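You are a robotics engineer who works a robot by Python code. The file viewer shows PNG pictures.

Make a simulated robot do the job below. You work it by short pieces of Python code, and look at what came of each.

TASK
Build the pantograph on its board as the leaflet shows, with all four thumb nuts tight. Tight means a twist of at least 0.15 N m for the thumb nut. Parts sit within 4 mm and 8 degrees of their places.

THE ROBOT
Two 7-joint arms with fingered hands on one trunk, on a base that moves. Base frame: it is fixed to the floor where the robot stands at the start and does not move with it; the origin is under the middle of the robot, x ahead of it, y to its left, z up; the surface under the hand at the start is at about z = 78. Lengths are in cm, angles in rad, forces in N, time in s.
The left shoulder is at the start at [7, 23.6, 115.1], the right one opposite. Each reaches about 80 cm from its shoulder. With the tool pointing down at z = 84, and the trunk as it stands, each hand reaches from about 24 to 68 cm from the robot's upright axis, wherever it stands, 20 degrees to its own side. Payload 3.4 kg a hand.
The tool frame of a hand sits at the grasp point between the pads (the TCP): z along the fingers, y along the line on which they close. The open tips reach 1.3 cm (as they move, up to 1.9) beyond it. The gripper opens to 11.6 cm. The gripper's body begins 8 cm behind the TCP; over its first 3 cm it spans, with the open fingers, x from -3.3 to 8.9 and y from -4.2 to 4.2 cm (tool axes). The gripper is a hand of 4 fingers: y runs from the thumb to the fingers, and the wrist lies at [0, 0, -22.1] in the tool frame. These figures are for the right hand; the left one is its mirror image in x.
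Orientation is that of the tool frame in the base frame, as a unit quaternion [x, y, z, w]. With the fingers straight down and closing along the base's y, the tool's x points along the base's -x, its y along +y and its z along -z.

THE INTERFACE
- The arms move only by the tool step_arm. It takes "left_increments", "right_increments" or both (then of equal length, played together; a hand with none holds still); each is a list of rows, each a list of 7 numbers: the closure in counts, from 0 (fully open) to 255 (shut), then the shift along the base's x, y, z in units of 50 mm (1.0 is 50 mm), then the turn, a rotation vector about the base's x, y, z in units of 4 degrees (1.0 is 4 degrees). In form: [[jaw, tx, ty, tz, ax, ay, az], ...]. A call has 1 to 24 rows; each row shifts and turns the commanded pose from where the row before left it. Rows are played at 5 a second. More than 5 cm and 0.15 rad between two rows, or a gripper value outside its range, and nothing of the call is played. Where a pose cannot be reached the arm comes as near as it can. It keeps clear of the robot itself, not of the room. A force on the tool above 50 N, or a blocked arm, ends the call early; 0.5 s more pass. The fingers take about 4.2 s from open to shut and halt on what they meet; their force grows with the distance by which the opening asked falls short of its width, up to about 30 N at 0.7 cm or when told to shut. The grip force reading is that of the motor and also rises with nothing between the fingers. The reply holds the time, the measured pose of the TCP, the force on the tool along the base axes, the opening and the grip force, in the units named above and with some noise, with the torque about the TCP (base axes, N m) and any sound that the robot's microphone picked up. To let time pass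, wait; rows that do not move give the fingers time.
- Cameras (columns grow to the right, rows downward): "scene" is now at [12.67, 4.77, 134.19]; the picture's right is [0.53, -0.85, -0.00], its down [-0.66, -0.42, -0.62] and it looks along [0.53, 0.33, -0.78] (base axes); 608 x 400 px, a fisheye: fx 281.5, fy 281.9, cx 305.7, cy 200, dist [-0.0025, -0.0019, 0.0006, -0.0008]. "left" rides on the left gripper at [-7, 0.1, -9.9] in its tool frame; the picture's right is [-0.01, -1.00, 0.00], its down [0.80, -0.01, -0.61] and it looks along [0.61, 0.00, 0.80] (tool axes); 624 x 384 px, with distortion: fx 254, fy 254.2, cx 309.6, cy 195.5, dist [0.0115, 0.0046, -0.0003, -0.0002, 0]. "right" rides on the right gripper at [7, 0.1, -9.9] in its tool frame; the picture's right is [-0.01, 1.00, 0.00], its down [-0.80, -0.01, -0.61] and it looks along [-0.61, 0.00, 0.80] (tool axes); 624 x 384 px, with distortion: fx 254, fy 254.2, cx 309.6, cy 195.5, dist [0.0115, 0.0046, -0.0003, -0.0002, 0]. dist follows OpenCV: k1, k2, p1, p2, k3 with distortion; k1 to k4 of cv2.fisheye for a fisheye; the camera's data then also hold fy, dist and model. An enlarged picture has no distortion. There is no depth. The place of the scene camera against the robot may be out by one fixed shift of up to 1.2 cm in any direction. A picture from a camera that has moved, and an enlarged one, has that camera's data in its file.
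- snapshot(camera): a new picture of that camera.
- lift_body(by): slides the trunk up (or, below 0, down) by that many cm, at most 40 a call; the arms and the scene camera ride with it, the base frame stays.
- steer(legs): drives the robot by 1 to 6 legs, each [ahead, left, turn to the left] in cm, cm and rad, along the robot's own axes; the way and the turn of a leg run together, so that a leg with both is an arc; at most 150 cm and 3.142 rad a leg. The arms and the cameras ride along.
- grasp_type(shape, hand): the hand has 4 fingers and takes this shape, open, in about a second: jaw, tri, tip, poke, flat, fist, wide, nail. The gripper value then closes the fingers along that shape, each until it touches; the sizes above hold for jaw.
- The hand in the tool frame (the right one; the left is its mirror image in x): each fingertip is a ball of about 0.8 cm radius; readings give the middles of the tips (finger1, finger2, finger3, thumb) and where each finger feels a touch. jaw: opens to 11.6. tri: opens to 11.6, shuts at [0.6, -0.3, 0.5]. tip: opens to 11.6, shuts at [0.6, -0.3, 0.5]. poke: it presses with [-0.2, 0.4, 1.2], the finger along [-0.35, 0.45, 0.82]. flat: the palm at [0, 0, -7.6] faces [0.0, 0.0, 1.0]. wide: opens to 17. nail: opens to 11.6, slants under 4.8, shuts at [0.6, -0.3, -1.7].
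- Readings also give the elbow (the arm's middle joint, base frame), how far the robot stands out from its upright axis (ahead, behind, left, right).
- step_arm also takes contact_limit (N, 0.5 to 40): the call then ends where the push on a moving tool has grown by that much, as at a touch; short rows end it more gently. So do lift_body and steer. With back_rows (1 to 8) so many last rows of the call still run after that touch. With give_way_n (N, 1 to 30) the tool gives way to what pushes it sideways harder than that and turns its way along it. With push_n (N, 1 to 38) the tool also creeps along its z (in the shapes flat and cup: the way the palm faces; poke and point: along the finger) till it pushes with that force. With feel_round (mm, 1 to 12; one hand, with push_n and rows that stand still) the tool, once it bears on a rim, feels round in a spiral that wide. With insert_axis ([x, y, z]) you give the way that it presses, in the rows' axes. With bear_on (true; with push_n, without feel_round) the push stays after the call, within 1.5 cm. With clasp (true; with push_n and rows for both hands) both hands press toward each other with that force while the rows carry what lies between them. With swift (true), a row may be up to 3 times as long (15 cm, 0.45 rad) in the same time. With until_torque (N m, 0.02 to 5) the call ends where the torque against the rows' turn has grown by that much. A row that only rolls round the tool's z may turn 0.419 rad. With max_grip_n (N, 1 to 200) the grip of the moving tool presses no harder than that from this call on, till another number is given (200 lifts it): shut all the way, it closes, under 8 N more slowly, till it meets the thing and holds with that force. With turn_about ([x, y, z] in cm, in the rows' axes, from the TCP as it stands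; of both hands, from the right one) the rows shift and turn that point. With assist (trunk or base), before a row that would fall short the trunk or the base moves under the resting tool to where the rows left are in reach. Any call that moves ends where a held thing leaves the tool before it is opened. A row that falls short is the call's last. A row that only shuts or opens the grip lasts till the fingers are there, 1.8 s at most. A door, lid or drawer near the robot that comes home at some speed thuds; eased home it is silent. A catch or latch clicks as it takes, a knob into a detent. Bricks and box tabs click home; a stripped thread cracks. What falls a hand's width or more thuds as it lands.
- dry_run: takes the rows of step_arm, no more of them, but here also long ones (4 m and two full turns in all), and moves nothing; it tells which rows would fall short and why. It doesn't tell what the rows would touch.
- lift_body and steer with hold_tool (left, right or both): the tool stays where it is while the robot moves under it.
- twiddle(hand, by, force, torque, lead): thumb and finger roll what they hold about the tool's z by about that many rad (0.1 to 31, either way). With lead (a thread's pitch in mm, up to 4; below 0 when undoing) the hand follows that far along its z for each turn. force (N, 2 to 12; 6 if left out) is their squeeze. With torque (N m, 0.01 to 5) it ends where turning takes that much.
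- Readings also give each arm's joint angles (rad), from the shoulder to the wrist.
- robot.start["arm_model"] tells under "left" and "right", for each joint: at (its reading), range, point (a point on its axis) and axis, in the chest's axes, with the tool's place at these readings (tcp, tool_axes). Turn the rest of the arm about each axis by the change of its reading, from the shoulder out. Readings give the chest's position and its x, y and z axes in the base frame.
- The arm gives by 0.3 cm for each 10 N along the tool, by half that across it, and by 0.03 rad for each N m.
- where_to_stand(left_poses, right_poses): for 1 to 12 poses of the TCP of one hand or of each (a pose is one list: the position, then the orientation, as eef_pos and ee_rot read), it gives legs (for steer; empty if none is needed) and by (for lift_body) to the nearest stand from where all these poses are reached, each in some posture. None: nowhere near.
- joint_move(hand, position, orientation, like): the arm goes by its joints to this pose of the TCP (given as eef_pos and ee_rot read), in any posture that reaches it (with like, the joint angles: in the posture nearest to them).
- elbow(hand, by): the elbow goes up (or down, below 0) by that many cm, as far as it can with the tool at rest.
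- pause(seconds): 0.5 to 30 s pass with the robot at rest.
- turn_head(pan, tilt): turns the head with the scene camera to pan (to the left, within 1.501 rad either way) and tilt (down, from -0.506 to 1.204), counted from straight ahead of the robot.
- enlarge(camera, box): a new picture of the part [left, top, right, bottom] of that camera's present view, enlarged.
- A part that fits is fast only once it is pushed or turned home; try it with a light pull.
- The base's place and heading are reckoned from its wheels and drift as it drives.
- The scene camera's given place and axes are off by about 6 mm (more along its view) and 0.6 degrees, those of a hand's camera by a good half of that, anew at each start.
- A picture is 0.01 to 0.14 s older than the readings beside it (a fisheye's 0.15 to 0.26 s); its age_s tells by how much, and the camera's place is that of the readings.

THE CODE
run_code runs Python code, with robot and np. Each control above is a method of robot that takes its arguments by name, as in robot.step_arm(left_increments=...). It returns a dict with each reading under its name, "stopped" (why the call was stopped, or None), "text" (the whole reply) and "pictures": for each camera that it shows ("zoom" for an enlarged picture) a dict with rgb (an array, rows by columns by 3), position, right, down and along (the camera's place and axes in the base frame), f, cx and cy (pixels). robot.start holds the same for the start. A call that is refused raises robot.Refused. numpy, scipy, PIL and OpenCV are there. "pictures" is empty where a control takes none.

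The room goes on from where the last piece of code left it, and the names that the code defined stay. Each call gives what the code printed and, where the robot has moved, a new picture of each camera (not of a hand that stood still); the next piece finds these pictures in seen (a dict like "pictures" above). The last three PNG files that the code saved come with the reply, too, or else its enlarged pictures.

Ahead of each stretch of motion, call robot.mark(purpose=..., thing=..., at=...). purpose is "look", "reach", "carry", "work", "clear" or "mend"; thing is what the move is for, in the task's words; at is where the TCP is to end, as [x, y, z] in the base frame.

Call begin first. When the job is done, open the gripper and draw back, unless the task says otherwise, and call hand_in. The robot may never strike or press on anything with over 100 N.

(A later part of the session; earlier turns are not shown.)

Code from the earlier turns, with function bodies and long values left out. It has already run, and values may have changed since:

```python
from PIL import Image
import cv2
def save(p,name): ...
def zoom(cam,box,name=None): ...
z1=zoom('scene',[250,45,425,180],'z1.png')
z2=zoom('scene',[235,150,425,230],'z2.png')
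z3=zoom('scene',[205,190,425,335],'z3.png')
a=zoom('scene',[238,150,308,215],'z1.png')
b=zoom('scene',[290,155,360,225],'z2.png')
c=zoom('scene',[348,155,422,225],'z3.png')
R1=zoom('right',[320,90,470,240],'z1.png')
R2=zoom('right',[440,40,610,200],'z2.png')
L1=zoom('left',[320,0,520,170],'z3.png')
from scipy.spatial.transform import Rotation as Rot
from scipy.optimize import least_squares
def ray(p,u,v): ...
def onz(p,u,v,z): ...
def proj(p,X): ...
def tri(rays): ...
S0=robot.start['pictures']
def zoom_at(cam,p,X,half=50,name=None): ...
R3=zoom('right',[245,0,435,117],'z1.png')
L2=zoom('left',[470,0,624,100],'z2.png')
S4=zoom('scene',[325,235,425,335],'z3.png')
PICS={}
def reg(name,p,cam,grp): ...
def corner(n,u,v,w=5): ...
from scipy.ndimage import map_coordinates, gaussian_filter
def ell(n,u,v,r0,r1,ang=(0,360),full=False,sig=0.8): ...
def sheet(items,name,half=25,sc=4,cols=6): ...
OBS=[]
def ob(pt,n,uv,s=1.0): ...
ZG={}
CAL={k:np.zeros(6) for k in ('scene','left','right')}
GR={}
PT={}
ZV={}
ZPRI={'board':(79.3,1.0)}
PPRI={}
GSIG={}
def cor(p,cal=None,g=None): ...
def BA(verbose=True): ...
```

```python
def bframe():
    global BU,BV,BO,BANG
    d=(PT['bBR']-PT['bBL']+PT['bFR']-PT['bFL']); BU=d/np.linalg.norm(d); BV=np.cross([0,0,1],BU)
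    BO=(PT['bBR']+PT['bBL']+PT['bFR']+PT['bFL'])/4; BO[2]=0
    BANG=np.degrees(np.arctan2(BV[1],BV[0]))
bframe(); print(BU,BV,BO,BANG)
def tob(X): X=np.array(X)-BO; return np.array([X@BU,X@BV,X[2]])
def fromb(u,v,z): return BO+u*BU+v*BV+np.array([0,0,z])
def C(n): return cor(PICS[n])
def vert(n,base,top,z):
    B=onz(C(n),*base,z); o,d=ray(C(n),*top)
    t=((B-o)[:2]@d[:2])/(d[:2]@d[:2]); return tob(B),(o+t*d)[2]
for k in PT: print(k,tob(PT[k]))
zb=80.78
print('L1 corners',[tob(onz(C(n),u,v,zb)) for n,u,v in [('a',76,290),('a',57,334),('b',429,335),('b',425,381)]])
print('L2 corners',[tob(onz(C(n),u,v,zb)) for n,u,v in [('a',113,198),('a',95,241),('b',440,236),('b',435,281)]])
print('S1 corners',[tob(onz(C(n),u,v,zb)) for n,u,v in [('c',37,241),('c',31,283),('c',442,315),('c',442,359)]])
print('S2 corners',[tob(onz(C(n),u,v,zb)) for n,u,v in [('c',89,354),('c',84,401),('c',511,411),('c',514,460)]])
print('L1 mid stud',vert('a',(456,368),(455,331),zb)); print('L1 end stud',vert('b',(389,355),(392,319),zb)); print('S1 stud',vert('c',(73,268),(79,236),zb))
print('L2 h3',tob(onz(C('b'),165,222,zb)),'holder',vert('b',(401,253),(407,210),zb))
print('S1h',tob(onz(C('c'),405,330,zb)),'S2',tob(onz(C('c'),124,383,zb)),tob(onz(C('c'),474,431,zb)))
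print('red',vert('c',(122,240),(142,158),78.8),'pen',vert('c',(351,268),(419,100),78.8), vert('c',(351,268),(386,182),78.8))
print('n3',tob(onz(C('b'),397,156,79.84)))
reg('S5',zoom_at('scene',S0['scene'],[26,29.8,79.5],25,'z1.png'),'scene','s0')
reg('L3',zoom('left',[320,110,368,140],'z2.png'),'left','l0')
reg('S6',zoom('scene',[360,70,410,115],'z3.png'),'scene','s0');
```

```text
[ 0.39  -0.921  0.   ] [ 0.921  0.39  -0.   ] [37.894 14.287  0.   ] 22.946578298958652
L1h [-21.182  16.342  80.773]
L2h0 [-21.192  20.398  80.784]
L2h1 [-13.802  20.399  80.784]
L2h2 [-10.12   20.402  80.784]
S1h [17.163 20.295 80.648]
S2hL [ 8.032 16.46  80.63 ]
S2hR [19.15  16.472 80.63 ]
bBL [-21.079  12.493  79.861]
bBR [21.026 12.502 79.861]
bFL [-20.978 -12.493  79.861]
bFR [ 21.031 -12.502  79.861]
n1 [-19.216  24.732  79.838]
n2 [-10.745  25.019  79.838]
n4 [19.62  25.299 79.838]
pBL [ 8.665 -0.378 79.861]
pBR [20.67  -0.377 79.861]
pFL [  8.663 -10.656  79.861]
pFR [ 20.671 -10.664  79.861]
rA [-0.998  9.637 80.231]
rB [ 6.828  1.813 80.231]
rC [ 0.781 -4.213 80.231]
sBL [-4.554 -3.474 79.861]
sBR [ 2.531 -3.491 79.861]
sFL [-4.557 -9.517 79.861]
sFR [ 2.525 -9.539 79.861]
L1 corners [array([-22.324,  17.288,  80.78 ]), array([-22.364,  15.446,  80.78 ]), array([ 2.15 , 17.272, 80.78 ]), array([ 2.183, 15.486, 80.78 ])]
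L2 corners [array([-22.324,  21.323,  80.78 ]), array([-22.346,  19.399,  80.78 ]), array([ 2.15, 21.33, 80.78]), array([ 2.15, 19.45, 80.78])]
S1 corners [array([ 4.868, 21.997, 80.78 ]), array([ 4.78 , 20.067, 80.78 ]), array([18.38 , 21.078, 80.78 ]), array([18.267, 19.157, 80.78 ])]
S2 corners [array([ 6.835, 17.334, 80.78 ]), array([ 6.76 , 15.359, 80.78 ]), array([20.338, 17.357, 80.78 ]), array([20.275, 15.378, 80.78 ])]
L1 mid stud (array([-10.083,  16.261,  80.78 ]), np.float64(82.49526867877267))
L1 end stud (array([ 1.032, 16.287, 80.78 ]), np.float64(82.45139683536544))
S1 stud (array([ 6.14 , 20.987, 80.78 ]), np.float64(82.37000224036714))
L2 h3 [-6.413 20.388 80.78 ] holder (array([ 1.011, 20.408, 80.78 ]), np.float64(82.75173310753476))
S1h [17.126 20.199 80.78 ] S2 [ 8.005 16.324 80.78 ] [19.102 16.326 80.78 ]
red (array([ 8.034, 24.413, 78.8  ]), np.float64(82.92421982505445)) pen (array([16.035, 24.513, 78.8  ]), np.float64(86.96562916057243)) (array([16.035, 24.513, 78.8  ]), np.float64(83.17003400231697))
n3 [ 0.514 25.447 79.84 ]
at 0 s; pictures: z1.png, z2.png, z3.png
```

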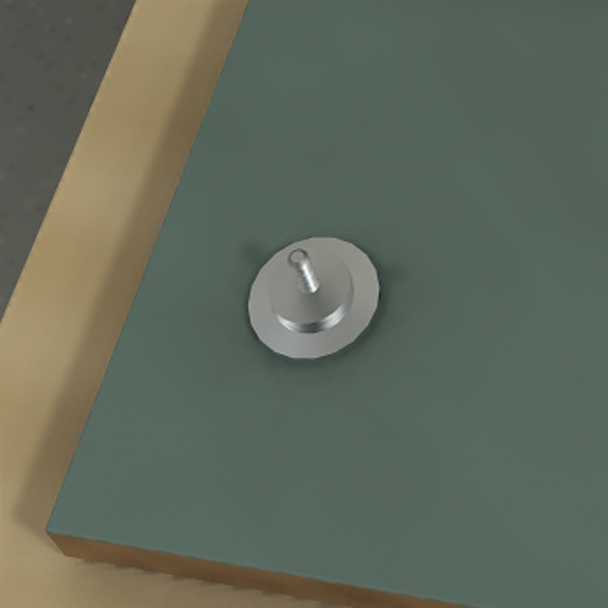

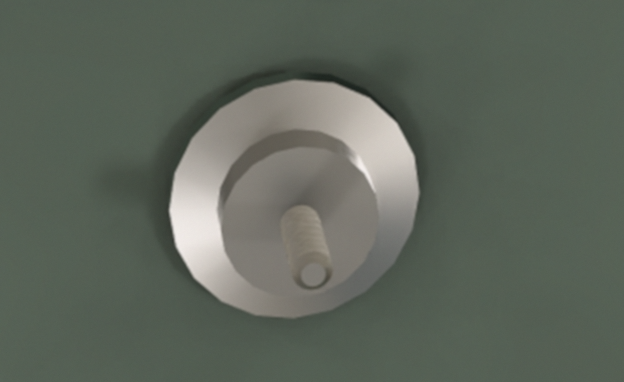

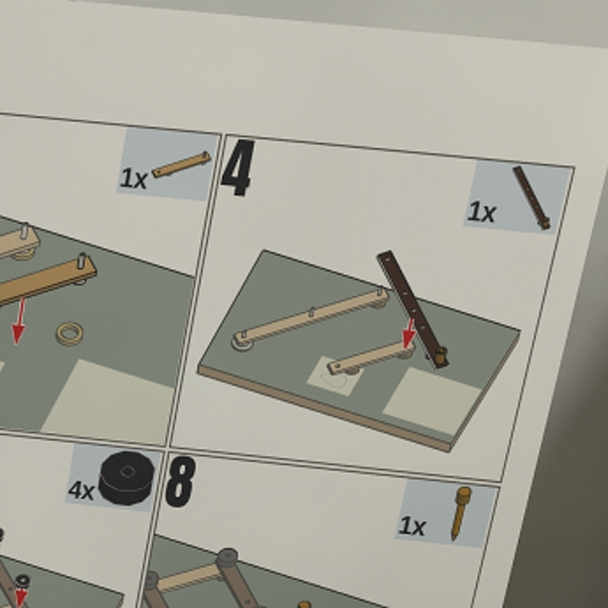

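```python
ob('Ptip','S5',(297,257),1.5); ob('Ptip','L3',(313.5,274),3)
ob('Pfl','S5',(314,297.5),2); ob('Pfl','L3',(294,199),3)
ob('Pboss','S5',(311,283),3); ob('Pboss','L3',(300,222),5)
BA(False); bframe()
for k in ('Ptip','Pfl','Pboss'): print(k,tob(PT[k]))
print(vert('S5',(314,297.5),(297,257),80.05),vert('L3',(294,199),(313.5,274),80.05),vert('L3',(294,199),(300,222),80.05))
# leaflet
print('leaflet bottom',tob(onz(C('a'),149,104,78.0)),tob(onz(C('c'),418,212,78.0)))
reg('z1',z1,'scene','s0')
for (u,v),ub in [((38,120),tob(onz(C('a'),149,104,78.0))[0]),((565,167),tob(onz(C('c'),418,212,78.0))[0])]:
    o,d=ray(C('z1'),u,v); t=(ub-tob(o)[0])/(d@BU); print('top',tob(o+t*d))
def wid(n,p,q,z): return np.linalg.norm(onz(C(n),*p,z)-onz(C(n),*q,z))
print('nut dia',wid('a',(452,181),(526,188),79.84),'hole',wid('a',(93.5,317),(112.5,319),80.78),wid('c',(395,329),(415,332),80.7),'stud',wid('a',(448,360),(464,361),81),'nut hole',wid('a',(481,183),(497,185),79.84))
print('ring in/out',wid('b',(266,535),(321,540),80.23),wid('b',(251,534),(337,541),80.23),'foot',wid('b',(276,277),(322,281),79.8))
print('red',wid('c',(118,156),(166,162),82.9),'pen head',wid('c',(393,97),(445,104),86.9),'pen shaft',wid('c',(380,162),(405,166),84),'holder out/in',wid('b',(382,208),(431,212),82.75),wid('b',(392,208),(421,211),82.75))
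print('table edge',tob(onz(C('z3'),0,405,78)),tob(onz(C('z3'),607,510,78)))
print('robot in board frame',tob([0,0,0]))
```

```text
Ptip [-16.647  -6.019  82.493]
Pfl [-16.645  -6.013  80.124]
Pboss [-16.622  -5.983  80.928]
(array([-16.676,  -5.985,  80.05 ]), np.float64(82.40880433649276)) (array([-16.642,  -6.042,  80.05 ]), np.float64(82.44225368470264)) (array([-16.642,  -6.042,  80.05 ]), np.float64(80.80751841943118))
leaflet bottom [-23.546  28.51   78.   ] [18.786 28.466 78.   ]
top [-23.546  43.482 104.4  ]
top [ 18.786  44.203 104.149]
nut dia 2.4694260210766017 hole 0.5976824567594256 0.6510929942730813 stud 0.4873223260340159 nut hole 0.5375567294776848
ring in/out 1.5680110658951842 2.4503477629455173 foot 1.4439891293527112
red 1.6164865361309413 pen head 1.6390778293361026 pen shaft 0.8154146518655427 holder out/in 1.488886540849139 0.8823287404654587
table edge [-23.185 -15.094  78.   ] [ 23.368 -14.743  78.   ]
robot in board frame [ -1.616 -40.464   0.   ]
at 0 s; pictures: none, as the robot has not moved
```

```python
print('leg foot',onz(C('z3'),155,520,0),tob(onz(C('z3'),155,520,0)))
for z in (15,25,35): print('base front',z,onz(C('z3'),215,545,z),onz(C('z3'),211,603,z))
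L4=zoom('left',[300,110,624,384],'z1.png')
S7=zoom('scene',[150,280,400,400],'z2.png')
def Rtool(hand,theta):
    look=np.cos(np.radians(theta))*BU+np.sin(np.radians(theta))*BV
    x=look if hand=='left' else -look
    z=np.array([0,0,-1.]); return np.stack([x,np.cross(z,x),z],1)
def pose(hand,u,v,z,theta):
    return [float(t) for t in list(fromb(u,v,z))+list(Rot.from_matrix(Rtool(hand,theta)).as_quat())]
LP=[pose('left',*t) for t in [(-10,16.3,81,180),(-8.8,1.8,81.5,225),(-6.4,20.4,81,180),(9.4,-0.8,82,135),(-19.2,24.7,79,90),(-10.7,25,79,90),(0.5,25.4,79,90),(-16.65,-6,82,90),(-16.65,-6,88,90),(-8.8,1.8,82,90)]]
RP=[pose('right',*t) for t in [(11.6,20.6,81,176),(2.9,-2.1,81.5,45),(13.5,16.3,81,180),(-4.9,-2.1,82,135),(8,24.4,82,90),(-1,-6,83,90),(19.6,25.3,79,90),(16,24.5,86,90),(14.65,-6,92,90),(6.8,1.8,82,90)]]
print(robot.where_to_stand(left_poses=LP,right_poses=RP)['text'])
```

```text
leg foot [18.503 29.207  0.   ] [-21.298 -12.039   0.   ]
base front 15 [20.11  16.724 15.   ] [13.967 13.071 15.   ]
base front 25 [19.504 15.654 25.   ] [13.879 12.308 25.   ]
base front 35 [18.899 14.584 35.   ] [13.79  11.546 35.   ]
legs: None
by: None
at 0 s; pictures: scene, z1.png, z2.png
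```

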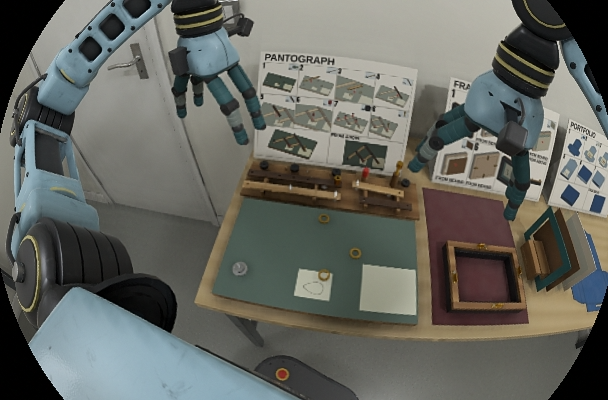

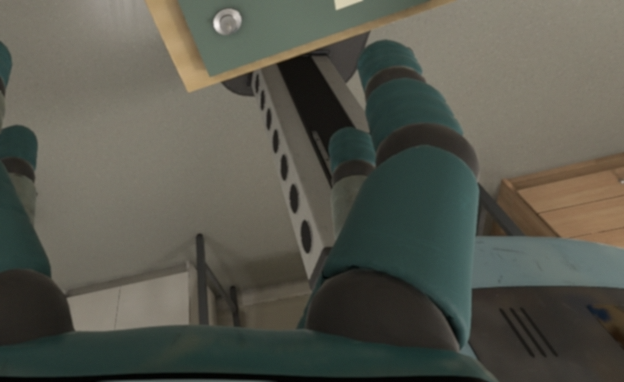

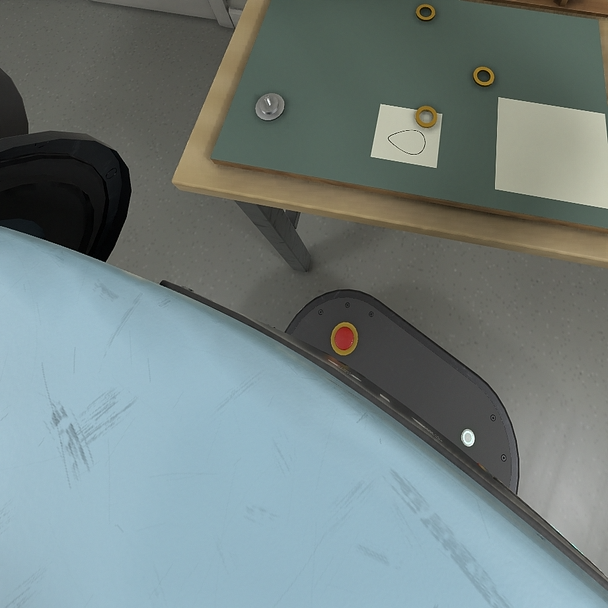

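```python
for (u,v) in [(286,330),(310,300),(345,289),(380,298),(480,375),(510,425),(519,490)]: print(onz(C('S7'),u,v,25),end=' ')
print()
AM=robot.start['arm_model']
def FK(hand,q,full=False):
    m=AM[hand]; R=np.eye(3); t=np.zeros(3); pts=[];axs=[]
    for i in range(7):
        p=np.array(m['point'][i]); a=np.array(m['axis'][i]); a=a/np.linalg.norm(a)
        pts.append(R@p+t); axs.append(R@a)
        Ri=Rot.from_rotvec(a*(q[i]-m['at'][i])).as_matrix()
        t=R@(p-Ri@p)+t; R=R@Ri
    P=R@np.array(m['tcp'])+t; Rt=R@np.array(m['tool_axes']).T
    return (P,Rt,np.array(pts),np.array(axs)) if full else (P,Rt)
ST=dict(robot.start)
def cur(hand): return np.array(ST[hand+'_eef_pos']),Rot.from_quat(ST[hand+'_ee_rot']).as_matrix()
def equiv(stand,hand,u,v,z,th):
    su,sv,sh,lift=stand
    O=fromb(su,sv,0); ang=np.radians(BANG+sh); Rz=Rot.from_rotvec([0,0,-ang]).as_matrix()
    return Rz@(fromb(u,v,z-lift)-O),Rz@Rtool(hand,th)
def dry(stand,hand,seq):
    P,R=cur(hand); rows=[]
    for t in seq:
        P2,R2_=equiv(stand,hand,*t)
        rows.append([0]+list((P2-P)/5)+list(np.degrees(Rot.from_matrix(R2_@R.T).as_rotvec())/4)); P,R=P2,R2_
    return robot.dry_run(**{hand+'_increments':[[float(x) for x in r] for r in rows]})['text']
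LS=[(-10,16.3,81,180),(-8.8,1.8,81.5,225),(-6.4,20.4,81,180),(9.4,-0.8,82,135),(-19.2,24.7,79,90),(-16.65,-6,88,90),(-16.65,-6,82,90),(-10.7,25,79,90),(-8.8,1.8,82,90),(0.5,25.4,79,90)]
RS=[(11.6,20.6,81,176),(2.9,-2.1,81.5,45),(13.5,16.3,81,180),(-4.9,-2.1,82,135),(8,24.4,82,90),(-1,-6,83,90),(19.6,25.3,79,90),(6.8,1.8,82,90),(0.5,25.4,79,90),(16,24.5,86,90),(14.65,-6,94,90)]
for stand in [(0,-33,0,0),(0,-31,0,0),(0,-33,0,-6)]:
    print(stand); print(dry(stand,'left',LS)); print(dry(stand,'right',RS))
```

```text
Traceback (most recent call last):
  File "code13", line 2, in <module>
    for (u,v) in [(286,330),(310,300),(345,289),(380,298),(480,375),(510,425),(519,490)]: print(onz(C('S7'),u,v,25),end=' ')
                                                                                                    ~^^^^^^
  File "code10", line 10, in C
    def C(n): return cor(PICS[n])
                         ~~~~^^^
KeyError: 'S7'
at 0 s; pictures: none, as the robot has not moved
```

```python
reg('S7',S7,'scene','s0'); reg('L4',L4,'left','l0')
for (u,v) in [(286,330),(310,300),(345,289),(380,298),(480,375),(510,425),(519,490)]: print(onz(C('S7'),u,v,25),end=' ')
print()
AM=robot.start['arm_model']
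def FK(hand,q,full=False):
    m=AM[hand]; R=np.eye(3); t=np.zeros(3); pts=[];axs=[]
    for i in range(7):
        p=np.array(m['point'][i]); a=np.array(m['axis'][i]); a=a/np.linalg.norm(a)
        pts.append(R@p+t); axs.append(R@a)
        Ri=cv2.Rodrigues(a*(q[i]-m['at'][i]))[0]
        t=R@(p-Ri@p)+t; R=R@Ri
    P=R@np.array(m['tcp'])+t; Rt=R@np.array(m['tool_axes']).T
    return (P,Rt,np.array(pts),np.array(axs)) if full else (P,Rt)
ST=dict(robot.start)
def cur(hand): return np.array(ST[hand+'_eef_pos']),Rot.from_quat(ST[hand+'_ee_rot']).as_matrix()
def Rtool(hand,theta):
    look=np.cos(np.radians(theta))*BU+np.sin(np.radians(theta))*BV
    x=look if hand=='left' else -look
    z=np.array([0,0,-1.]); return np.stack([x,np.cross(z,x),z],1)
def equiv(stand,hand,u,v,z,th):
    su,sv,sh,lift=stand
    O=fromb(su,sv,0); ang=np.radians(BANG+sh); Rz=Rot.from_rotvec([0,0,-ang]).as_matrix()
    return Rz@(fromb(u,v,z-lift)-O),Rz@Rtool(hand,th)
def dry(stand,hand,seq):
    P,R=cur(hand); rows=[]
    for t in seq:
        P2,R2_=equiv(stand,hand,*t)
        rows.append([0]+list((P2-P)/5)+list(np.degrees(Rot.from_matrix(R2_@R.T).as_rotvec())/4)); P,R=P2,R2_
    return robot.dry_run(**{hand+'_increments':[[float(x) for x in r] for r in rows]})['text']
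LS=[(-10,16.3,81,180),(-8.8,1.8,81.5,225),(-6.4,20.4,81,180),(9.4,-0.8,82,135),(-19.2,24.7,79,90),(-16.65,-6,88,90),(-16.65,-6,82,90),(-10.7,25,79,90),(-8.8,1.8,82,90),(0.5,25.4,79,90)]
RS=[(11.6,20.6,81,176),(2.9,-2.1,81.5,45),(13.5,16.3,81,180),(-4.9,-2.1,82,135),(8,24.4,82,90),(-1,-6,83,90),(19.6,25.3,79,90),(6.8,1.8,82,90),(0.5,25.4,79,90),(16,24.5,86,90),(14.65,-6,94,90)]
for stand in [(0,-33,0,0),(0,-31,0,0),(0,-33,0,-6)]:
    print(stand); print(dry(stand,'left',LS)); print(dry(stand,'right',RS))
```

```text
[ 8.709 21.3   25.   ] [14.528 20.497 25.   ] [19.336 16.112 25.   ] [21.609  9.885 25.   ] [ 21.391 -10.544  25.   ] [ 18.234 -17.499  25.   ] [ 12.079 -21.743  25.   ] 
(0, -33, 0, 0)
left hand would fall short: row 6, 7, 10 (row 6: joint 4 at its end (1 is at the shoulder); short by 1.7 cm and 0.0 rad; the last pose is in reach with the trunk moved by -5.0 cm; with assist the robot looks for a place from which the rows are in reach)
left fingertips at the last pose, as now bent (base frame): [[56.4, -7.2, 78.7], [60.2, -7.2, 78.7], [60.2, 6.0, 78.7], [56.4, 6.0, 78.7]]
right hand would fall short: row 9, 11 (row 9: the arm is stretched; short by 0.3 cm and 0.0 rad; the last pose is in reach with the trunk moved by -10.0 cm; with assist the robot looks for a place from which the rows are in reach)
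right fingertips at the last pose, as now bent (base frame): [[24.9, -8.1, 93.5], [28.7, -8.1, 93.5], [28.7, -21.3, 93.5], [24.9, -21.3, 93.5]]
(0, -31, 0, 0)
left hand would fall short: row 6, 7 (row 6: joint 4 at its end (1 is at the shoulder); short by 3.6 cm and 0.0 rad; another posture of the arm reaches the last pose; with assist the robot looks for a place from which the rows are in reach)
left fingertips at the last pose, as now bent (base frame): [[54.4, -7.2, 78.7], [58.2, -7.2, 78.7], [58.2, 6.0, 78.7], [54.4, 6.0, 78.7]]
right hand would fall short: row 11 (row 11: joint 4 at its end (1 is at the shoulder); short by 4.2 cm and 0.0 rad; the last pose is in reach with the trunk moved by -15.0 cm; with assist the robot looks for a place from which the rows are in reach)
right fingertips at the last pose, as now bent (base frame): [[22.9, -8.1, 93.5], [26.7, -8.1, 93.5], [26.7, -21.3, 93.5], [22.9, -21.3, 93.5]]
(0, -33, 0, -6)
left hand would fall short: row 2, 3, 4, 5, 6, 7, 9, 10 (row 2: the arm would meet the other arm; short by 4.1 cm and 0.227 rad; another posture of the arm reaches the last pose; with assist the robot looks for a place from which the rows are in reach)
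left fingertips at the last pose, as now bent (base frame): [[56.4, -7.2, 84.7], [60.2, -7.2, 84.7], [60.2, 6.0, 84.7], [56.4, 6.0, 84.7]]
right hand would fall short: row 11 (row 11: joint 4 at its end (1 is at the shoulder); short by 0.9 cm and 0.0 rad; the last pose is in reach with the trunk moved by -5.0 cm; with assist the robot looks for a place from which the rows are in reach)
right fingertips at the last pose, as now bent (base frame): [[24.9, -8.1, 99.5], [28.7, -8.1, 99.5], [28.7, -21.3, 99.5], [24.9, -21.3, 99.5]]
at 0 s; pictures: scene
```

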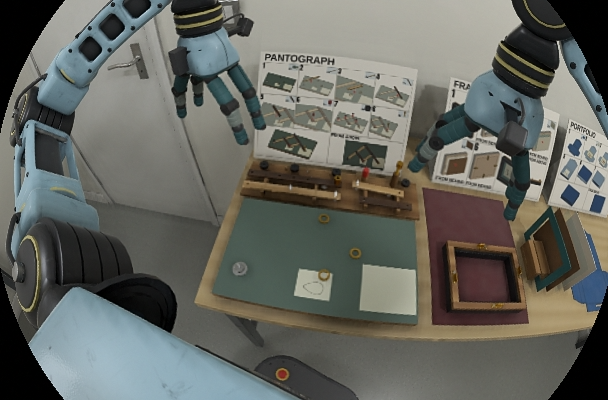

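```python
LS=[(-10,16.3,81,180),(-8.8,1.8,86,225),(-8.8,1.8,81.5,225),(-6.4,20.4,81,180),(-19.2,24.7,79,90),(-8.8,1.8,86,90),(-10.7,25,79,90),(-16.65,-6,85,90),(-16.65,-6,82,90),(0.5,25.4,79,90)]
RS=[(11.6,20.6,81,176),(2.9,-2.1,81.5,45),(13.5,16.3,81,180),(-4.9,-2.1,82,135),(8,24.4,82,90),(-1,-6,83,90),(19.6,25.3,79,90),(6.8,1.8,82,90),(16,24.5,86,90),(14.65,-6,93,90),(14.65,-6,87,90)]
for stand in [(7,-32,0,0),(5,-33.5,0,0),(4,-34,0,0),(5,-34,3,0)]:
    print(stand); print(dry(stand,'left',LS).split('\n')[0]); print(dry(stand,'right',RS).split('\n')[0])
r=robot.snapshot(camera='left'); print(r.keys()); print(r['text'])
```

```text
(7, -32, 0, 0)
left hand would fall short: row 8, 9 (row 8: joint 4 at its end (1 is at the shoulder); short by 3.0 cm and 0.0 rad; another posture of the arm reaches the last pose; with assist the robot looks for a place from which the rows are in reach)
every row is in reach
(5, -33.5, 0, 0)
left hand would fall short: row 8 (row 8: joint 4 at its end (1 is at the shoulder); short by 1.4 cm and 0.0 rad; another posture of the arm reaches the last pose; with assist the robot looks for a place from which the rows are in reach)
every row is in reach
(4, -34, 0, 0)
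left hand would fall short: row 8 (row 8: joint 4 at its end (1 is at the shoulder); short by 0.8 cm and 0.0 rad; another posture of the arm reaches the last pose; with assist the robot looks for a place from which the rows are in reach)
every row is in reach
(5, -34, 3, 0)
left hand would fall short: row 10 (row 10: the arm is stretched; short by 0.9 cm and 0.0 rad; the last pose is in reach with the trunk moved by -5.0 cm; with assist the robot looks for a place from which the rows are in reach)
every row is in reach
dict_keys(['stopped', 'text', 'taken', 'pictures'])
taken
at 0 s; pictures: scene
```

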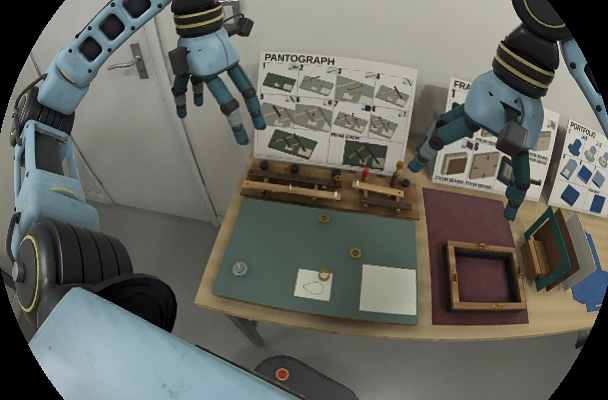

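```python
import time
LOG=[]
def upd(r,show=True,hands=('left','right')):
    for k,v in r.items():
        if k not in('pictures',): ST[k]=v
    LOG.append({k:v for k,v in r.items() if k!='pictures'})
    if show: print(r['text'])
    return r
G=fromb(6,-33,0); ph=np.radians(BANG)
V=np.array([[np.sin(ph),-(1-np.cos(ph))],[1-np.cos(ph),np.sin(ph)]])/ph
al=np.linalg.solve(V,G[:2]); print(G,al,ph)
Rz=Rot.from_rotvec([0,0,ph]).as_matrix()
robot.mark(purpose='reach',thing='long light bar of the pantograph',at=[float(x) for x in G+Rz@cur('left')[0]])
r=upd(robot.steer(legs=[[float(al[0]),float(al[1]),float(ph)]]))
```

```text
[ 9.842 -4.103  0.   ] [ 8.889 -6.019] 0.40047901615015136
clock: 2.1
left_eef_pos: [29.27, 39.38, 110.41]
left_ee_rot: [-0.196, 0.981, -0.001, -0.001]
left_wrist_force: [-0.1, -0.7, 0.0]
left_torque: [-0.01, 0.0, 0.0]
left_grip_width: 11.58
left_grasp_force: 0.0
left_shape: jaw
left_fingertips: [[-1.9, 6.6, 0.51], [1.85, 6.53, 0.54], [1.93, -6.57, 0.49], [-1.93, -6.62, 0.42]]
left_joint angles: [2.016, 1.386, -1.44, 2.089, 1.951, -2.011, 2.368]
left_elbow: [3.01, 47.27, 118.96]
right_eef_pos: [48.39, 9.9, 112.09]
right_ee_rot: [-0.196, 0.981, -0.001, -0.001]
right_wrist_force: [-0.2, -0.1, -0.5]
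right_torque: [0.03, -0.02, 0.0]
right_grip_width: 11.59
right_grasp_force: 0.0
right_shape: jaw
right_fingertips: [[2.0, 6.67, 0.53], [-1.88, 6.57, 0.51], [-1.91, -6.51, 0.49], [1.91, -6.63, 0.5]]
right_joint angles: [1.745, 0.267, -1.168, 1.59, 1.766, -2.011, -0.169]
right_elbow: [51.42, -17.42, 120.9]
trunk travel left (down, up): [-65.7, 28.3]
robot x, y, heading: [9.63, -4.22, 0.394]
stands out: [45.3, 26.3, 56.7, 35.0]
chest position: [9.95, -4.16, 114.93]
chest axes: [[0.9226, 0.3857, -0.0029], [-0.3857, 0.9226, -0.001], [0.0023, 0.002, 1.0]]
head pan, tilt: [0.559, 0.899]
at 2 s; pictures: scene, right, left
```

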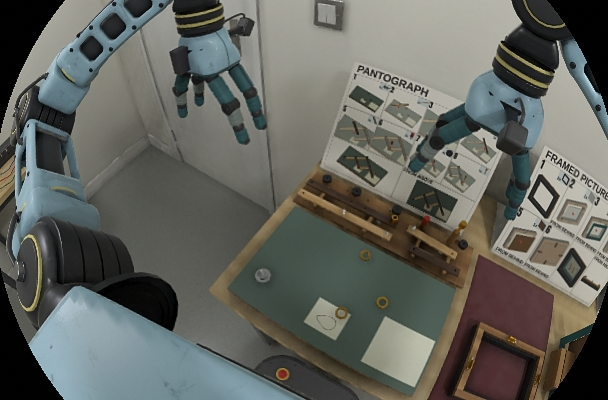

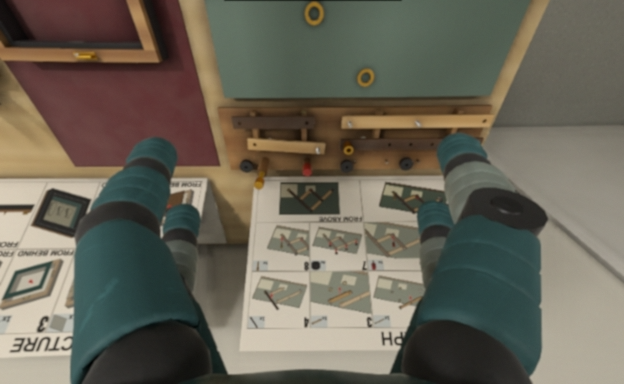

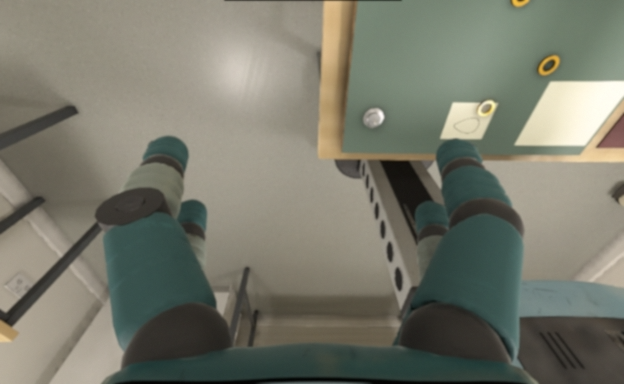

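```python
RES=0.02
def rect(p,X,half=2.4,res=RES,U=None,V=None):
    U=BU if U is None else U; V=BV if V is None else V
    n=int(round(half/res)); g=np.arange(-n,n+1)*res
    uu,vv=np.meshgrid(g,-g)
    W=np.array(X)+uu[...,None]*U+vv[...,None]*V
    uv=proj(p,W.reshape(-1,3)).reshape(2*n+1,2*n+1,2).astype(np.float32)
    return cv2.remap(p['rgb'],uv[...,0],uv[...,1],cv2.INTER_CUBIC,borderMode=cv2.BORDER_REPLICATE)
FT={}
for k in 'pBL sBL'.split(): FT[k]=('corner',1,-1)
for k in 'pBR sBR'.split(): FT[k]=('corner',-1,-1)
for k in 'pFL sFL'.split(): FT[k]=('corner',1,1)
for k in 'pFR sFR'.split(): FT[k]=('corner',-1,1)
FT.update(bBL=('corner',1,-1),bBR=('corner',-1,-1),bFL=('corner',1,1),bFR=('corner',-1,1))
for k in 'rA rB rC'.split(): FT[k]=('circ',[(0.79,1),(1.2,-1)])
for k in 'L1h L2h0 L2h1 L2h2 L2h3 S1h S2hL S2hR'.split(): FT[k]=('circ',[(0.3,0)])
for k in 'n1 n2 n3 n4'.split(): FT[k]=('circ',[(0.27,1)])
FT['holder']=('circ',[(0.45,1),(0.74,-1)])
def fitfeat(im,ft,search=0.8,res=RES):
    n=im.shape[0]//2; f=gaussian_filter(np.sqrt(im.astype(np.float32)+5),(1.5,1.5,0))
    gy,gx=np.gradient(f,axis=(0,1)); S=[]
    if ft[0]=='circ':
        for r,sg in ft[1]:
            for t in np.linspace(0,2*np.pi,48,endpoint=False): S.append((r*np.cos(t),r*np.sin(t),np.cos(t),np.sin(t),sg))
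    else:
        for t in np.linspace(0.08,0.9,24): S.append((ft[1]*t,0,0,1,0)); S.append((0,-ft[2]*t,1,0,0))
    S=np.array(S)
    def score(cx,cy):
        X=(n+(cx[:,None]+S[:,0])/res).astype(np.float32); Y=(n+(cy[:,None]+S[:,1])/res).astype(np.float32)
        d=cv2.remap(gx,X,Y,cv2.INTER_LINEAR)*S[:,2,None]+cv2.remap(gy,X,Y,cv2.INTER_LINEAR)*S[:,3,None]
        v=np.where(S[:,4]==0,np.linalg.norm(d,axis=2),np.maximum(d[...,0]*S[:,4]*1.7,0))
        return (v**0.8).mean(1)
    c=np.zeros(2)
    for rad,st in ((search,0.03),(0.04,0.004)):
        g=np.arange(-rad,rad+1e-9,st); a_,b_=np.meshgrid(g,g); a_=a_.ravel()+c[0]; b_=b_.ravel()+c[1]
        s=score(a_,b_); i=s.argmax(); c=np.array([a_[i],b_[i]])
    return c[0],-c[1],s[i]
CAND={}
def tiles_save(tiles,name,cols=6):
    tiles=list(tiles); cols=min(cols,len(tiles))
    while len(tiles)%cols: tiles.append(np.zeros_like(tiles[0]))
    Image.fromarray(np.vstack([np.hstack(tiles[i:i+cols]) for i in range(0,len(tiles),cols)])).save(name)
def snap(cam,grp): return reg(grp,robot.snapshot(camera=cam)['pictures'][cam],cam,grp)
def zoomX(cam,grp,X,name,half=None,file=None):
    if grp not in PICS: snap(cam,grp)
    p=C(grp); H,W=p['rgb'].shape[:2]
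    if (np.array(X)-p['position'])@p['along']<1: return None
    u,v=proj(p,X)
    if not(0<u<W and 0<v<H): return None
    return reg(name,zoom_at(cam,p,X,half or (40 if cam=='scene' else 52),file),cam,grp)
def measure(cam,grp,names,search=0.8,half=None):
    tiles=[]
    for k in names:
        n=grp+'_'+k
        if zoomX(cam,grp,PT[k],n,half) is None: continue
        p=C(n); im=rect(p,PT[k]); du,dv,s=fitfeat(im,FT[k],search)
        uv=proj(p,PT[k]+du*BU+dv*BV); CAND[(grp,k)]=(k,n,float(uv[0]),float(uv[1]),1.0 if cam=='scene' else 2.0)
        t=im.copy(); c=(120+du/RES,120-dv/RES)
        if FT[k][0]=='circ':
            for r_,_ in FT[k][1]:
                for a_ in np.linspace(0,2*np.pi,16,endpoint=False): cv2.circle(t,(int(round(c[0]+r_/RES*np.cos(a_))),int(round(c[1]+r_/RES*np.sin(a_)))),1,(0,255,255),-1)
        else: cv2.drawMarker(t,(int(round(c[0])),int(round(c[1]))),(255,0,0),cv2.MARKER_CROSS,24,1)
        t=np.ascontiguousarray(t[30:210,30:210])
        cv2.putText(t,'%s %s'%(grp,k),(2,12),0,0.45,(255,255,0),1); cv2.putText(t,'%.2f %.2f'%(du,dv),(2,175),0,0.45,(255,255,0),1)
        tiles.append(t)
    return tiles
def accept(grp,skip=()):
    for (g,k),o in list(CAND.items()):
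        if g==grp:
            if k not in skip: OBS.append(o)
            del CAND[(g,k)]
PT['L2h3']=fromb(-6.41,20.39,80.78); PT['n3']=fromb(0.51,25.45,79.84); PT['holder']=fromb(1.01,20.41,82.75)
ob('L2h3','b',ell('b',165,222,4,14)); ob('n3','b',ell('b',397,156,4,13)); ob('holder','b',(406.5,210))
T=measure('scene','s1',list(FT))+measure('right','r1',[k for k in FT if k not in('L2h0','n1','L2h1')])+measure('left','l1',list(FT))
tiles_save(T,'s.png',8)
```

```text
at 2 s; pictures: s.png
```

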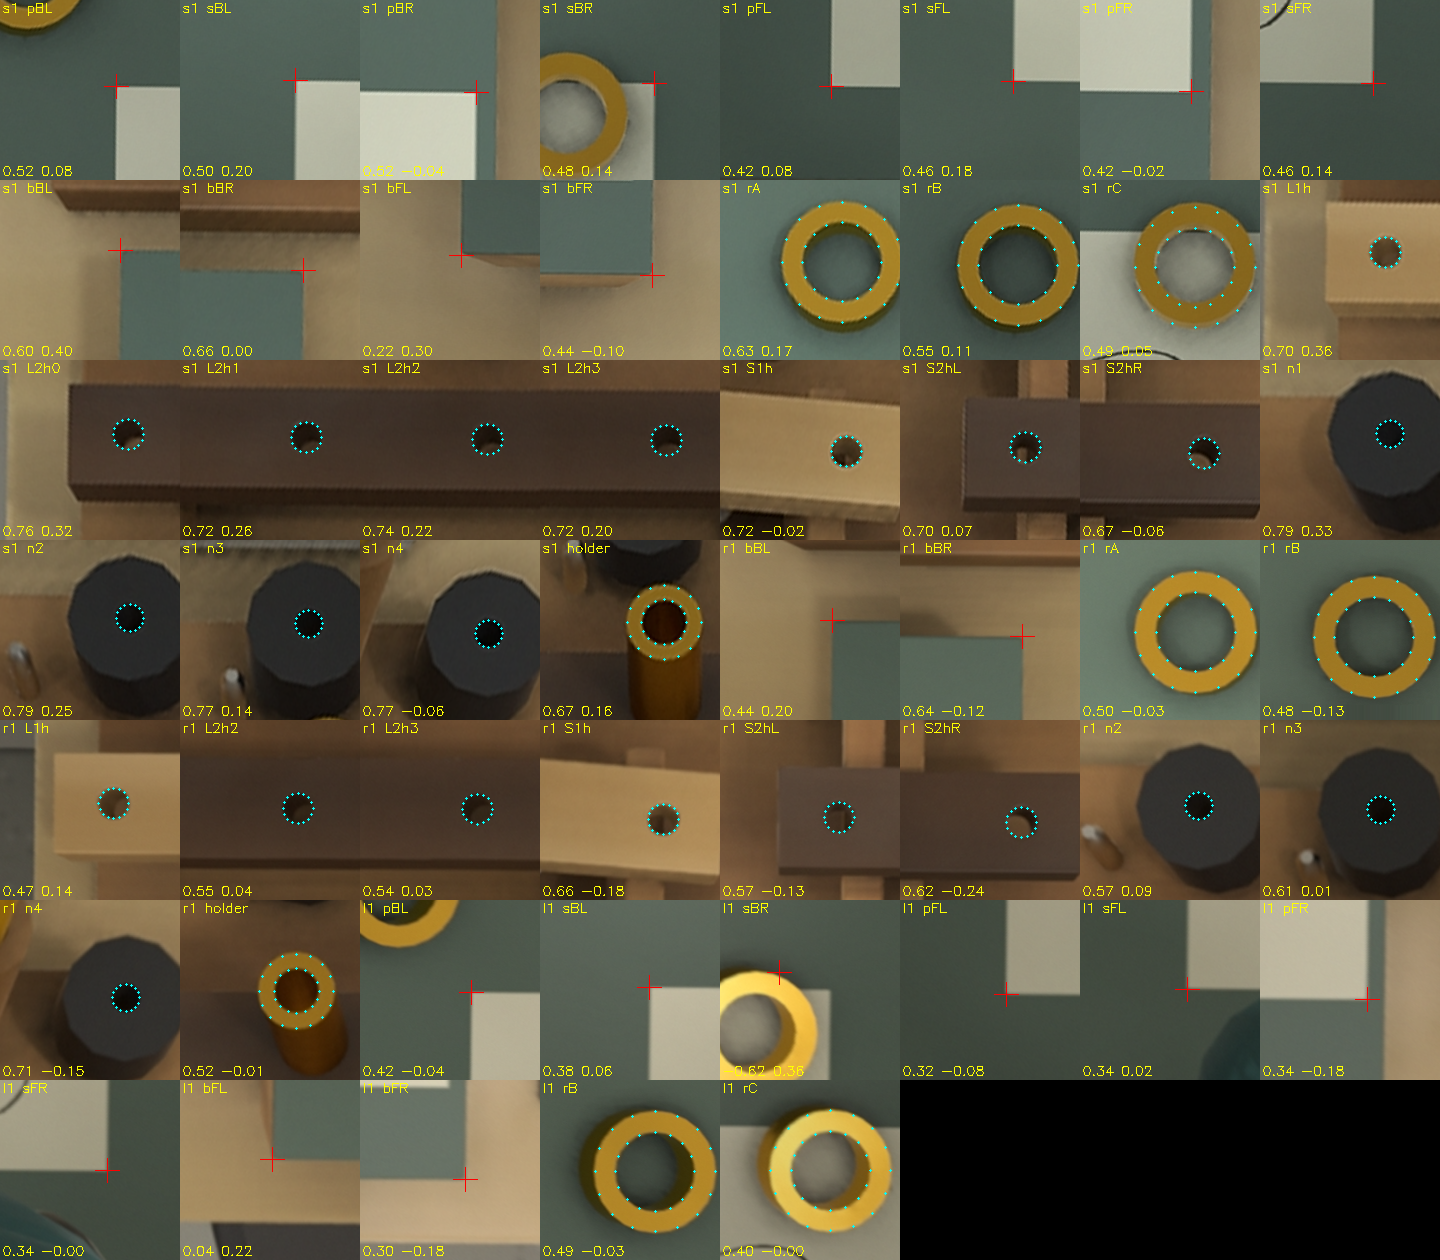

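```python
accept('s1',['rC']); accept('r1'); accept('l1',['sBR'])
OLD=np.zeros(3); OLDG={'s0','l0','r0'}
def camR(p):
    R=np.stack([p['right'],p['down'],p['along']],1); U,_,Vt=np.linalg.svd(R); return U@Vt
def cor(p):
    c=CAL[p['cam']]+GR.get(p.get('grp'),np.zeros(6))
    R=camR(p); pos=p['position']+R@c[:3]; R=R@Rot.from_rotvec(c[3:]).as_matrix()
    if p.get('grp') in OLDG:
        Rz=Rot.from_rotvec([0,0,OLD[2]]).as_matrix(); pos=Rz@pos+[OLD[0],OLD[1],0]; R=Rz@R
    q=dict(p); q['position']=pos; q['right'],q['down'],q['along']=R.T
    return q
def BA(verbose=1):
    global OLD
    pts=sorted({o[0] for o in OBS}); grps=sorted({PICS[o[1]]['grp'] for o in OBS}); zk=sorted({ZG.get(k,k) for k in pts}); cams=list(CAL)
    gp={}
    for o in OBS: gp.setdefault(PICS[o[1]]['grp'],PICS[o[1]])
    R0=np.array([camR(gp[g]) for g in grps]); P0=np.array([gp[g]['position'] for g in grps]); gc=np.array([cams.index(gp[g]['cam']) for g in grps]); go=np.array([g in OLDG for g in grps])
    og=np.array([grps.index(PICS[o[1]]['grp']) for o in OBS]); op=np.array([pts.index(o[0]) for o in OBS]); pz=np.array([zk.index(ZG.get(k,k)) for k in pts])
    xy=[];w=[]
    for o in OBS:
        p=PICS[o[1]]; _,d=ray(p,o[2],o[3]); c=np.linalg.solve(np.stack([p['right'],p['down'],p['along']],1),d); xy.append(c[:2]/c[2])
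        if o[0] not in PT: PT[o[0]]=onz(cor(p),o[2],o[3],ZV.get(ZG.get(o[0],o[0]),81))
        dist=np.linalg.norm(PT[o[0]]-p['position'])
        w.append(1/np.hypot(0.7*o[4]/p['f'],0.012/dist/c[2]**1.5))
    xy=np.array(xy); w=np.array(w)
    x0=np.concatenate([CAL[k] for k in cams]+[GR.get(g,np.zeros(6)) for g in grps]+[PT[k][:2] for k in pts]+[[ZV.get(k,PT[k][2] if k in PT else 81) for k in zk],OLD])
    i1=6*len(cams); i2=i1+6*len(grps); i3=i2+2*len(pts)
    def unpack(x): return x[:i1].reshape(-1,6),x[i1:i2].reshape(-1,6),np.c_[x[i2:i3].reshape(-1,2),x[i3:-3][pz]],x[i3:-3],x[-3:]
    cs=np.array([[.9,.9,1.1,.01,.01,.01] if k.startswith('scene') else [.35,.35,.45,.006,.006,.006] for k in cams])
    gs=np.array([GSIG.get(k,1)*np.array([.04]*3+[.002]*3) for k in grps])
    def res(x):
        cal,g,P,zv,old=unpack(x); c=cal[gc]+g
        pos=P0+np.einsum('gij,gj->gi',R0,c[:,:3]); R=R0@Rot.from_rotvec(c[:,3:]).as_matrix()
        Rz=Rot.from_rotvec([0,0,old[2]]).as_matrix(); pos[go]=pos[go]@Rz.T+[old[0],old[1],0]; R[go]=Rz@R[go]
        cc=np.einsum('oji,oj->oi',R[og],P[op]-pos[og])
        r=[((cc[:,:2]/cc[:,2:]-xy)*w[:,None]).ravel(),(cal/cs).ravel(),(g/gs).ravel(),old/[2,2,.05]]
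        for k,(m,s) in ZPRI.items():
            if k in zk: r.append([(zv[zk.index(k)]-m)/s])
        for k,(m,s) in PPRI.items():
            if k in pts: r.append((P[pts.index(k)]-m)/s)
        return np.concatenate(r)
    s=least_squares(res,x0,x_scale='jac',max_nfev=8)
    s=least_squares(res,s.x,loss='soft_l1',f_scale=2,x_scale='jac',max_nfev=30)
    cal,g,P,zv,OLD=unpack(s.x); CAL.update(zip(cams,cal)); GR.update(zip(grps,g)); PT.update(zip(pts,P)); ZV.update(zip(zk,zv))
    sd=np.sqrt(np.diag(np.linalg.pinv(s.jac.T@s.jac))); cS,_,PS,zS,_=unpack(sd); bframe()
    if verbose:
        print('cost %.1f'%s.cost,len(s.fun),len(s.x),'old',OLD)
        for i,k in enumerate(cams): print(k,CAL[k][:3],np.degrees(CAL[k][3:]),'+-',cS[i][:3],np.degrees(cS[i][3:]))
        print({k:(round(float(zv[i]),2),round(float(zS[i]),2)) for i,k in enumerate(zk)})
        for k in (grps if verbose>1 else list(gp)[-3:]): print(' ',k,GR[k][:3],np.degrees(GR[k][3:]))
        if verbose>1:
            for i,k in enumerate(pts): print(k,tob(P[i]),PS[i])
        e=s.fun[:2*len(OBS)].reshape(-1,2)
        for o,ee in zip(OBS,e):
            if np.hypot(*ee)>3.5: print('  res',o[0],o[1],ee)
BA(2)
```

```text
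cost 23.1 290 130 old [ 0.109 -0.055 -0.009]
scene [0.623 0.464 0.207] [-0.395  0.693 -0.771] +- [0.296 0.331 0.433] [0.171 0.205 0.216]
left [-0.081 -0.091 -0.461] [ 0.036  0.015 -0.136] +- [0.323 0.28  0.329] [0.195 0.18  0.205]
right [ 0.01  -0.292 -0.02 ] [0.358 0.172 0.236] +- [0.311 0.305 0.289] [0.217 0.189 0.212]
{'L1h': (80.96, 0.54), 'L2': (80.97, 0.54), 'Pboss': (81.02, 0.54), 'Pfl': (80.22, 0.54), 'Ptip': (82.58, 0.52), 'S1h': (80.91, 0.56), 'S2': (80.9, 0.54), 'board': (79.93, 0.54), 'holder': (82.92, 0.53), 'nut': (80.04, 0.55), 'ring': (80.35, 0.54)}
  l0 [-0.017  0.007 -0.016] [-0.008 -0.019  0.002]
  l1 [ 0.016 -0.008  0.013] [ 0.012  0.021 -0.017]
  r0 [-0.008 -0.    -0.058] [ 0.076  0.054 -0.002]
  r1 [ 0.008 -0.003  0.057] [-0.038 -0.034  0.027]
  s0 [ 0.021 -0.008  0.017] [-0.017  0.061 -0.012]
  s1 [-0.02   0.009 -0.016] [ 0.002 -0.035 -0.014]
L1h [-21.074  16.274  80.957] [0.325 0.336 0.543]
L2h0 [-21.075  20.304  80.97 ] [0.342 0.349 0.541]
L2h1 [-13.713  20.307  80.97 ] [0.353 0.306 0.541]
L2h2 [-10.031  20.303  80.97 ] [0.36  0.291 0.541]
L2h3 [-6.345 20.3   80.97 ] [0.369 0.281 0.541]
Pboss [-16.559  -5.987  81.021] [0.325 0.271 0.539]
Pfl [-16.582  -6.017  80.219] [0.325 0.27  0.544]
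Ptip [-16.585  -6.024  82.582] [0.323 0.269 0.518]
S1h [17.164 20.129 80.914] [0.456 0.359 0.555]
S2hL [ 8.07  16.306 80.903] [0.383 0.306 0.543]
S2hR [19.132 16.302 80.903] [0.425 0.381 0.543]
bBL [-21.066  12.54   79.934] [0.312 0.324 0.542]
bBR [21.089 12.534 79.934] [0.407 0.406 0.542]
bFL [-21.11  -12.54   79.934] [0.372 0.281 0.542]
bFR [ 21.087 -12.534  79.934] [0.329 0.486 0.542]
holder [ 1.02  20.335 82.923] [0.393 0.282 0.53 ]
n1 [-19.101  24.638  80.035] [0.373 0.355 0.552]
n2 [-10.653  24.922  80.035] [0.393 0.309 0.552]
n3 [ 0.561 25.347 80.035] [0.43  0.288 0.552]
n4 [19.639 25.179 80.035] [0.506 0.372 0.552]
pBL [ 8.705 -0.381 79.934] [0.309 0.339 0.542]
pBR [20.705 -0.385 79.934] [0.338 0.439 0.542]
pFL [  8.701 -10.658  79.934] [0.316 0.37  0.542]
pFR [ 20.7   -10.659  79.934] [0.326 0.475 0.542]
rA [-0.938  9.61  80.35 ] [0.32  0.274 0.538]
rB [ 6.879  1.797 80.35 ] [0.309 0.321 0.538]
rC [ 0.819 -4.221 80.35 ] [0.301 0.3   0.538]
sBL [-4.5   -3.481 79.934] [0.3   0.274 0.542]
sBR [ 2.573 -3.491 79.934] [0.301 0.306 0.542]
sFL [-4.49  -9.539 79.934] [0.319 0.285 0.542]
sFR [ 2.581 -9.539 79.934] [0.313 0.322 0.542]
at 2 s; pictures: none, as the robot has not moved
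```

```python
JAW={'left':0,'right':0}
def cnt(w): return float(np.clip(255*(1-w/11.6),0,255))
def path(hand,wps,R1=None,v=3.2,w=0.12,n=None,rad=3.0,rot=(0,1),start=None):
    P0,R0=cur(hand) if start is None else start
    W=[P0]+[np.array(p,float) for p in wps]; D=[W[0]]
    for i in range(1,len(W)-1):
        a_=W[i-1]-W[i]; b_=W[i+1]-W[i]; la,lb=np.linalg.norm(a_),np.linalg.norm(b_)
        A=W[i]+a_/la*min(rad,la*0.5); B=W[i]+b_/lb*min(rad,lb*0.5)
        D+=[(1-t)**2*A+2*t*(1-t)*W[i]+t*t*B for t in np.linspace(0,1,12)]
    D.append(W[-1]); D=np.array(D); s=np.r_[0,np.cumsum(np.linalg.norm(np.diff(D,axis=0),axis=1)+1e-9)]
    rv=np.zeros(3) if R1 is None else Rot.from_matrix(R1@R0.T).as_rotvec()
    if n is None: n=int(min(24,max(2,np.ceil(1.3*max(s[-1]/v,np.linalg.norm(rv)/w/(rot[1]-rot[0]))))))
    t=(np.arange(n)+0.5)/n; sp=np.minimum(1,np.minimum(t,1-t)/0.23); f=np.r_[0,np.cumsum(sp)]/sp.sum()
    P=np.stack([np.interp(f*s[-1],s,D[:,k]) for k in range(3)],1); g=np.clip((f-rot[0])/(rot[1]-rot[0]),0,1)
    return np.c_[np.diff(P,axis=0)/5,np.outer(np.diff(g),np.degrees(rv)/4)]
def mkrows(hand,inc,jaw=None,hold=0):
    if jaw is not None and np.ndim(jaw)==0: JAW[hand]=jaw
    inc=np.vstack([inc,np.zeros((hold,6))]) if len(inc) else np.zeros((hold,6))
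    js=[JAW[hand]]*len(inc)
    if np.ndim(jaw)==1: js=(list(jaw)+[jaw[-1]]*len(inc))[:len(inc)]; JAW[hand]=js[-1]
    return [[float(j)]+[float(x) for x in r] for j,r in zip(js,inc)]
def theta(hand,R=None):
    R=cur(hand)[1] if R is None else R; l=R[:,0]*(1 if hand=='left' else -1); return np.degrees(np.arctan2(l@BV,l@BU))%360
def vb(x): x=np.array(x); return np.array([x@BU,x@BV,x[2]])
def rep(hand,r=None):
    P,R=cur(hand)
    print(hand,'t',ST['clock'],'pos',tob(P),'th %.2f'%theta(hand),'tilt',np.degrees(vb(R[:,2])[:2]),'F',vb(ST[hand+'_wrist_force']),'T',vb(ST[hand+'_torque']),'w',ST[hand+'_grip_width'],'g',ST[hand+'_grasp_force'],'stopped',ST['stopped'])
    print('   tips',ST[hand+'_fingertips'],'q',ST[hand+'_joint angles'],'elbow',tob(ST[hand+'_elbow']),'chest',ST['chest position'])
    if r is not None:
        ex={k:v for k,v in r.items() if k not in robot.start}
        if ex: print('   ',ex)
def step(hand,rows,**kw):
    r=upd(robot.step_arm(**{hand+'_increments':rows},**kw),False); rep(hand,r); return r
def go(hand,wps,R1=None,jaw=None,hold=0,pk={},**kw):
    return step(hand,mkrows(hand,path(hand,wps,R1,**pk),jaw,hold),**kw)
def mark(p,t,X): robot.mark(purpose=p,thing=t,at=[round(float(x),2) for x in X])
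mark('reach','long light bar',fromb(-9.6,16.27,81.5))
r=go('left',[fromb(-9.6,16.27,97),fromb(-9.6,16.27,90)],Rtool('left',180),jaw=cnt(2.6),pk=dict(n=19,rad=6))
```

```text
left t 6.9 pos [-9.527 16.151 90.11 ] th 180.16 tilt [ 0.128 -0.19 ] F [-0.332  0.245  0.5  ] T [-0.004 -0.009 -0.01 ] w 2.49 g 0.1 stopped None
   tips [[-1.95, 2.05, 0.46], [1.9, 2.15, 0.54], [1.98, -2.05, 0.5], [-1.84, -2.1, 0.54]] q [1.576, 0.686, -1.66, 1.665, 1.567, -1.484, 0.979] elbow [-32.717  -3.205 115.21 ] chest [9.79, -4.13, 115.18]
    {"left joints allow a turn about the tool's z of": [3.84, -1.92]}
at 7 s; pictures: scene, left
```

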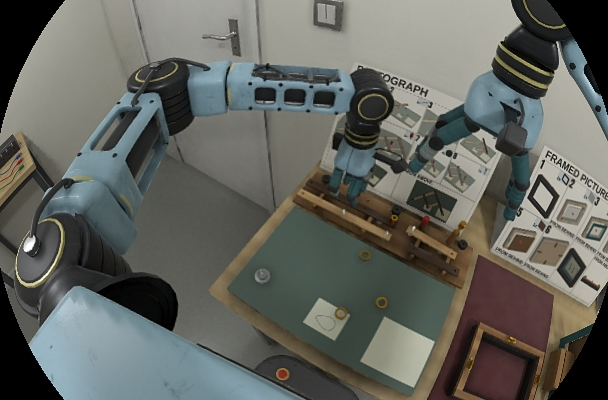

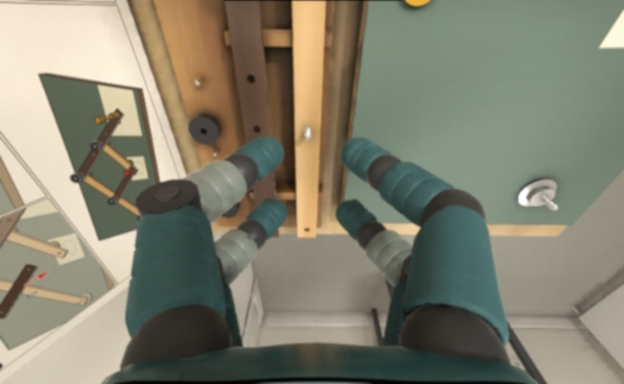

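```python
T=measure('left','l2',['L1h','L2h2','L2h3','n2','bFL','sFL','bBL'],0.6)
tiles_save(T,'s.png',7)
reg('l2_f',zoom('left',[220,125,400,245],'z1.png'),'left','l2')
zoomX('scene','s2',fromb(-9.6,16.27,88),'s2_h',50,'z2.png');
```

```text
at 7 s; pictures: s.png, z1.png, z2.png
```

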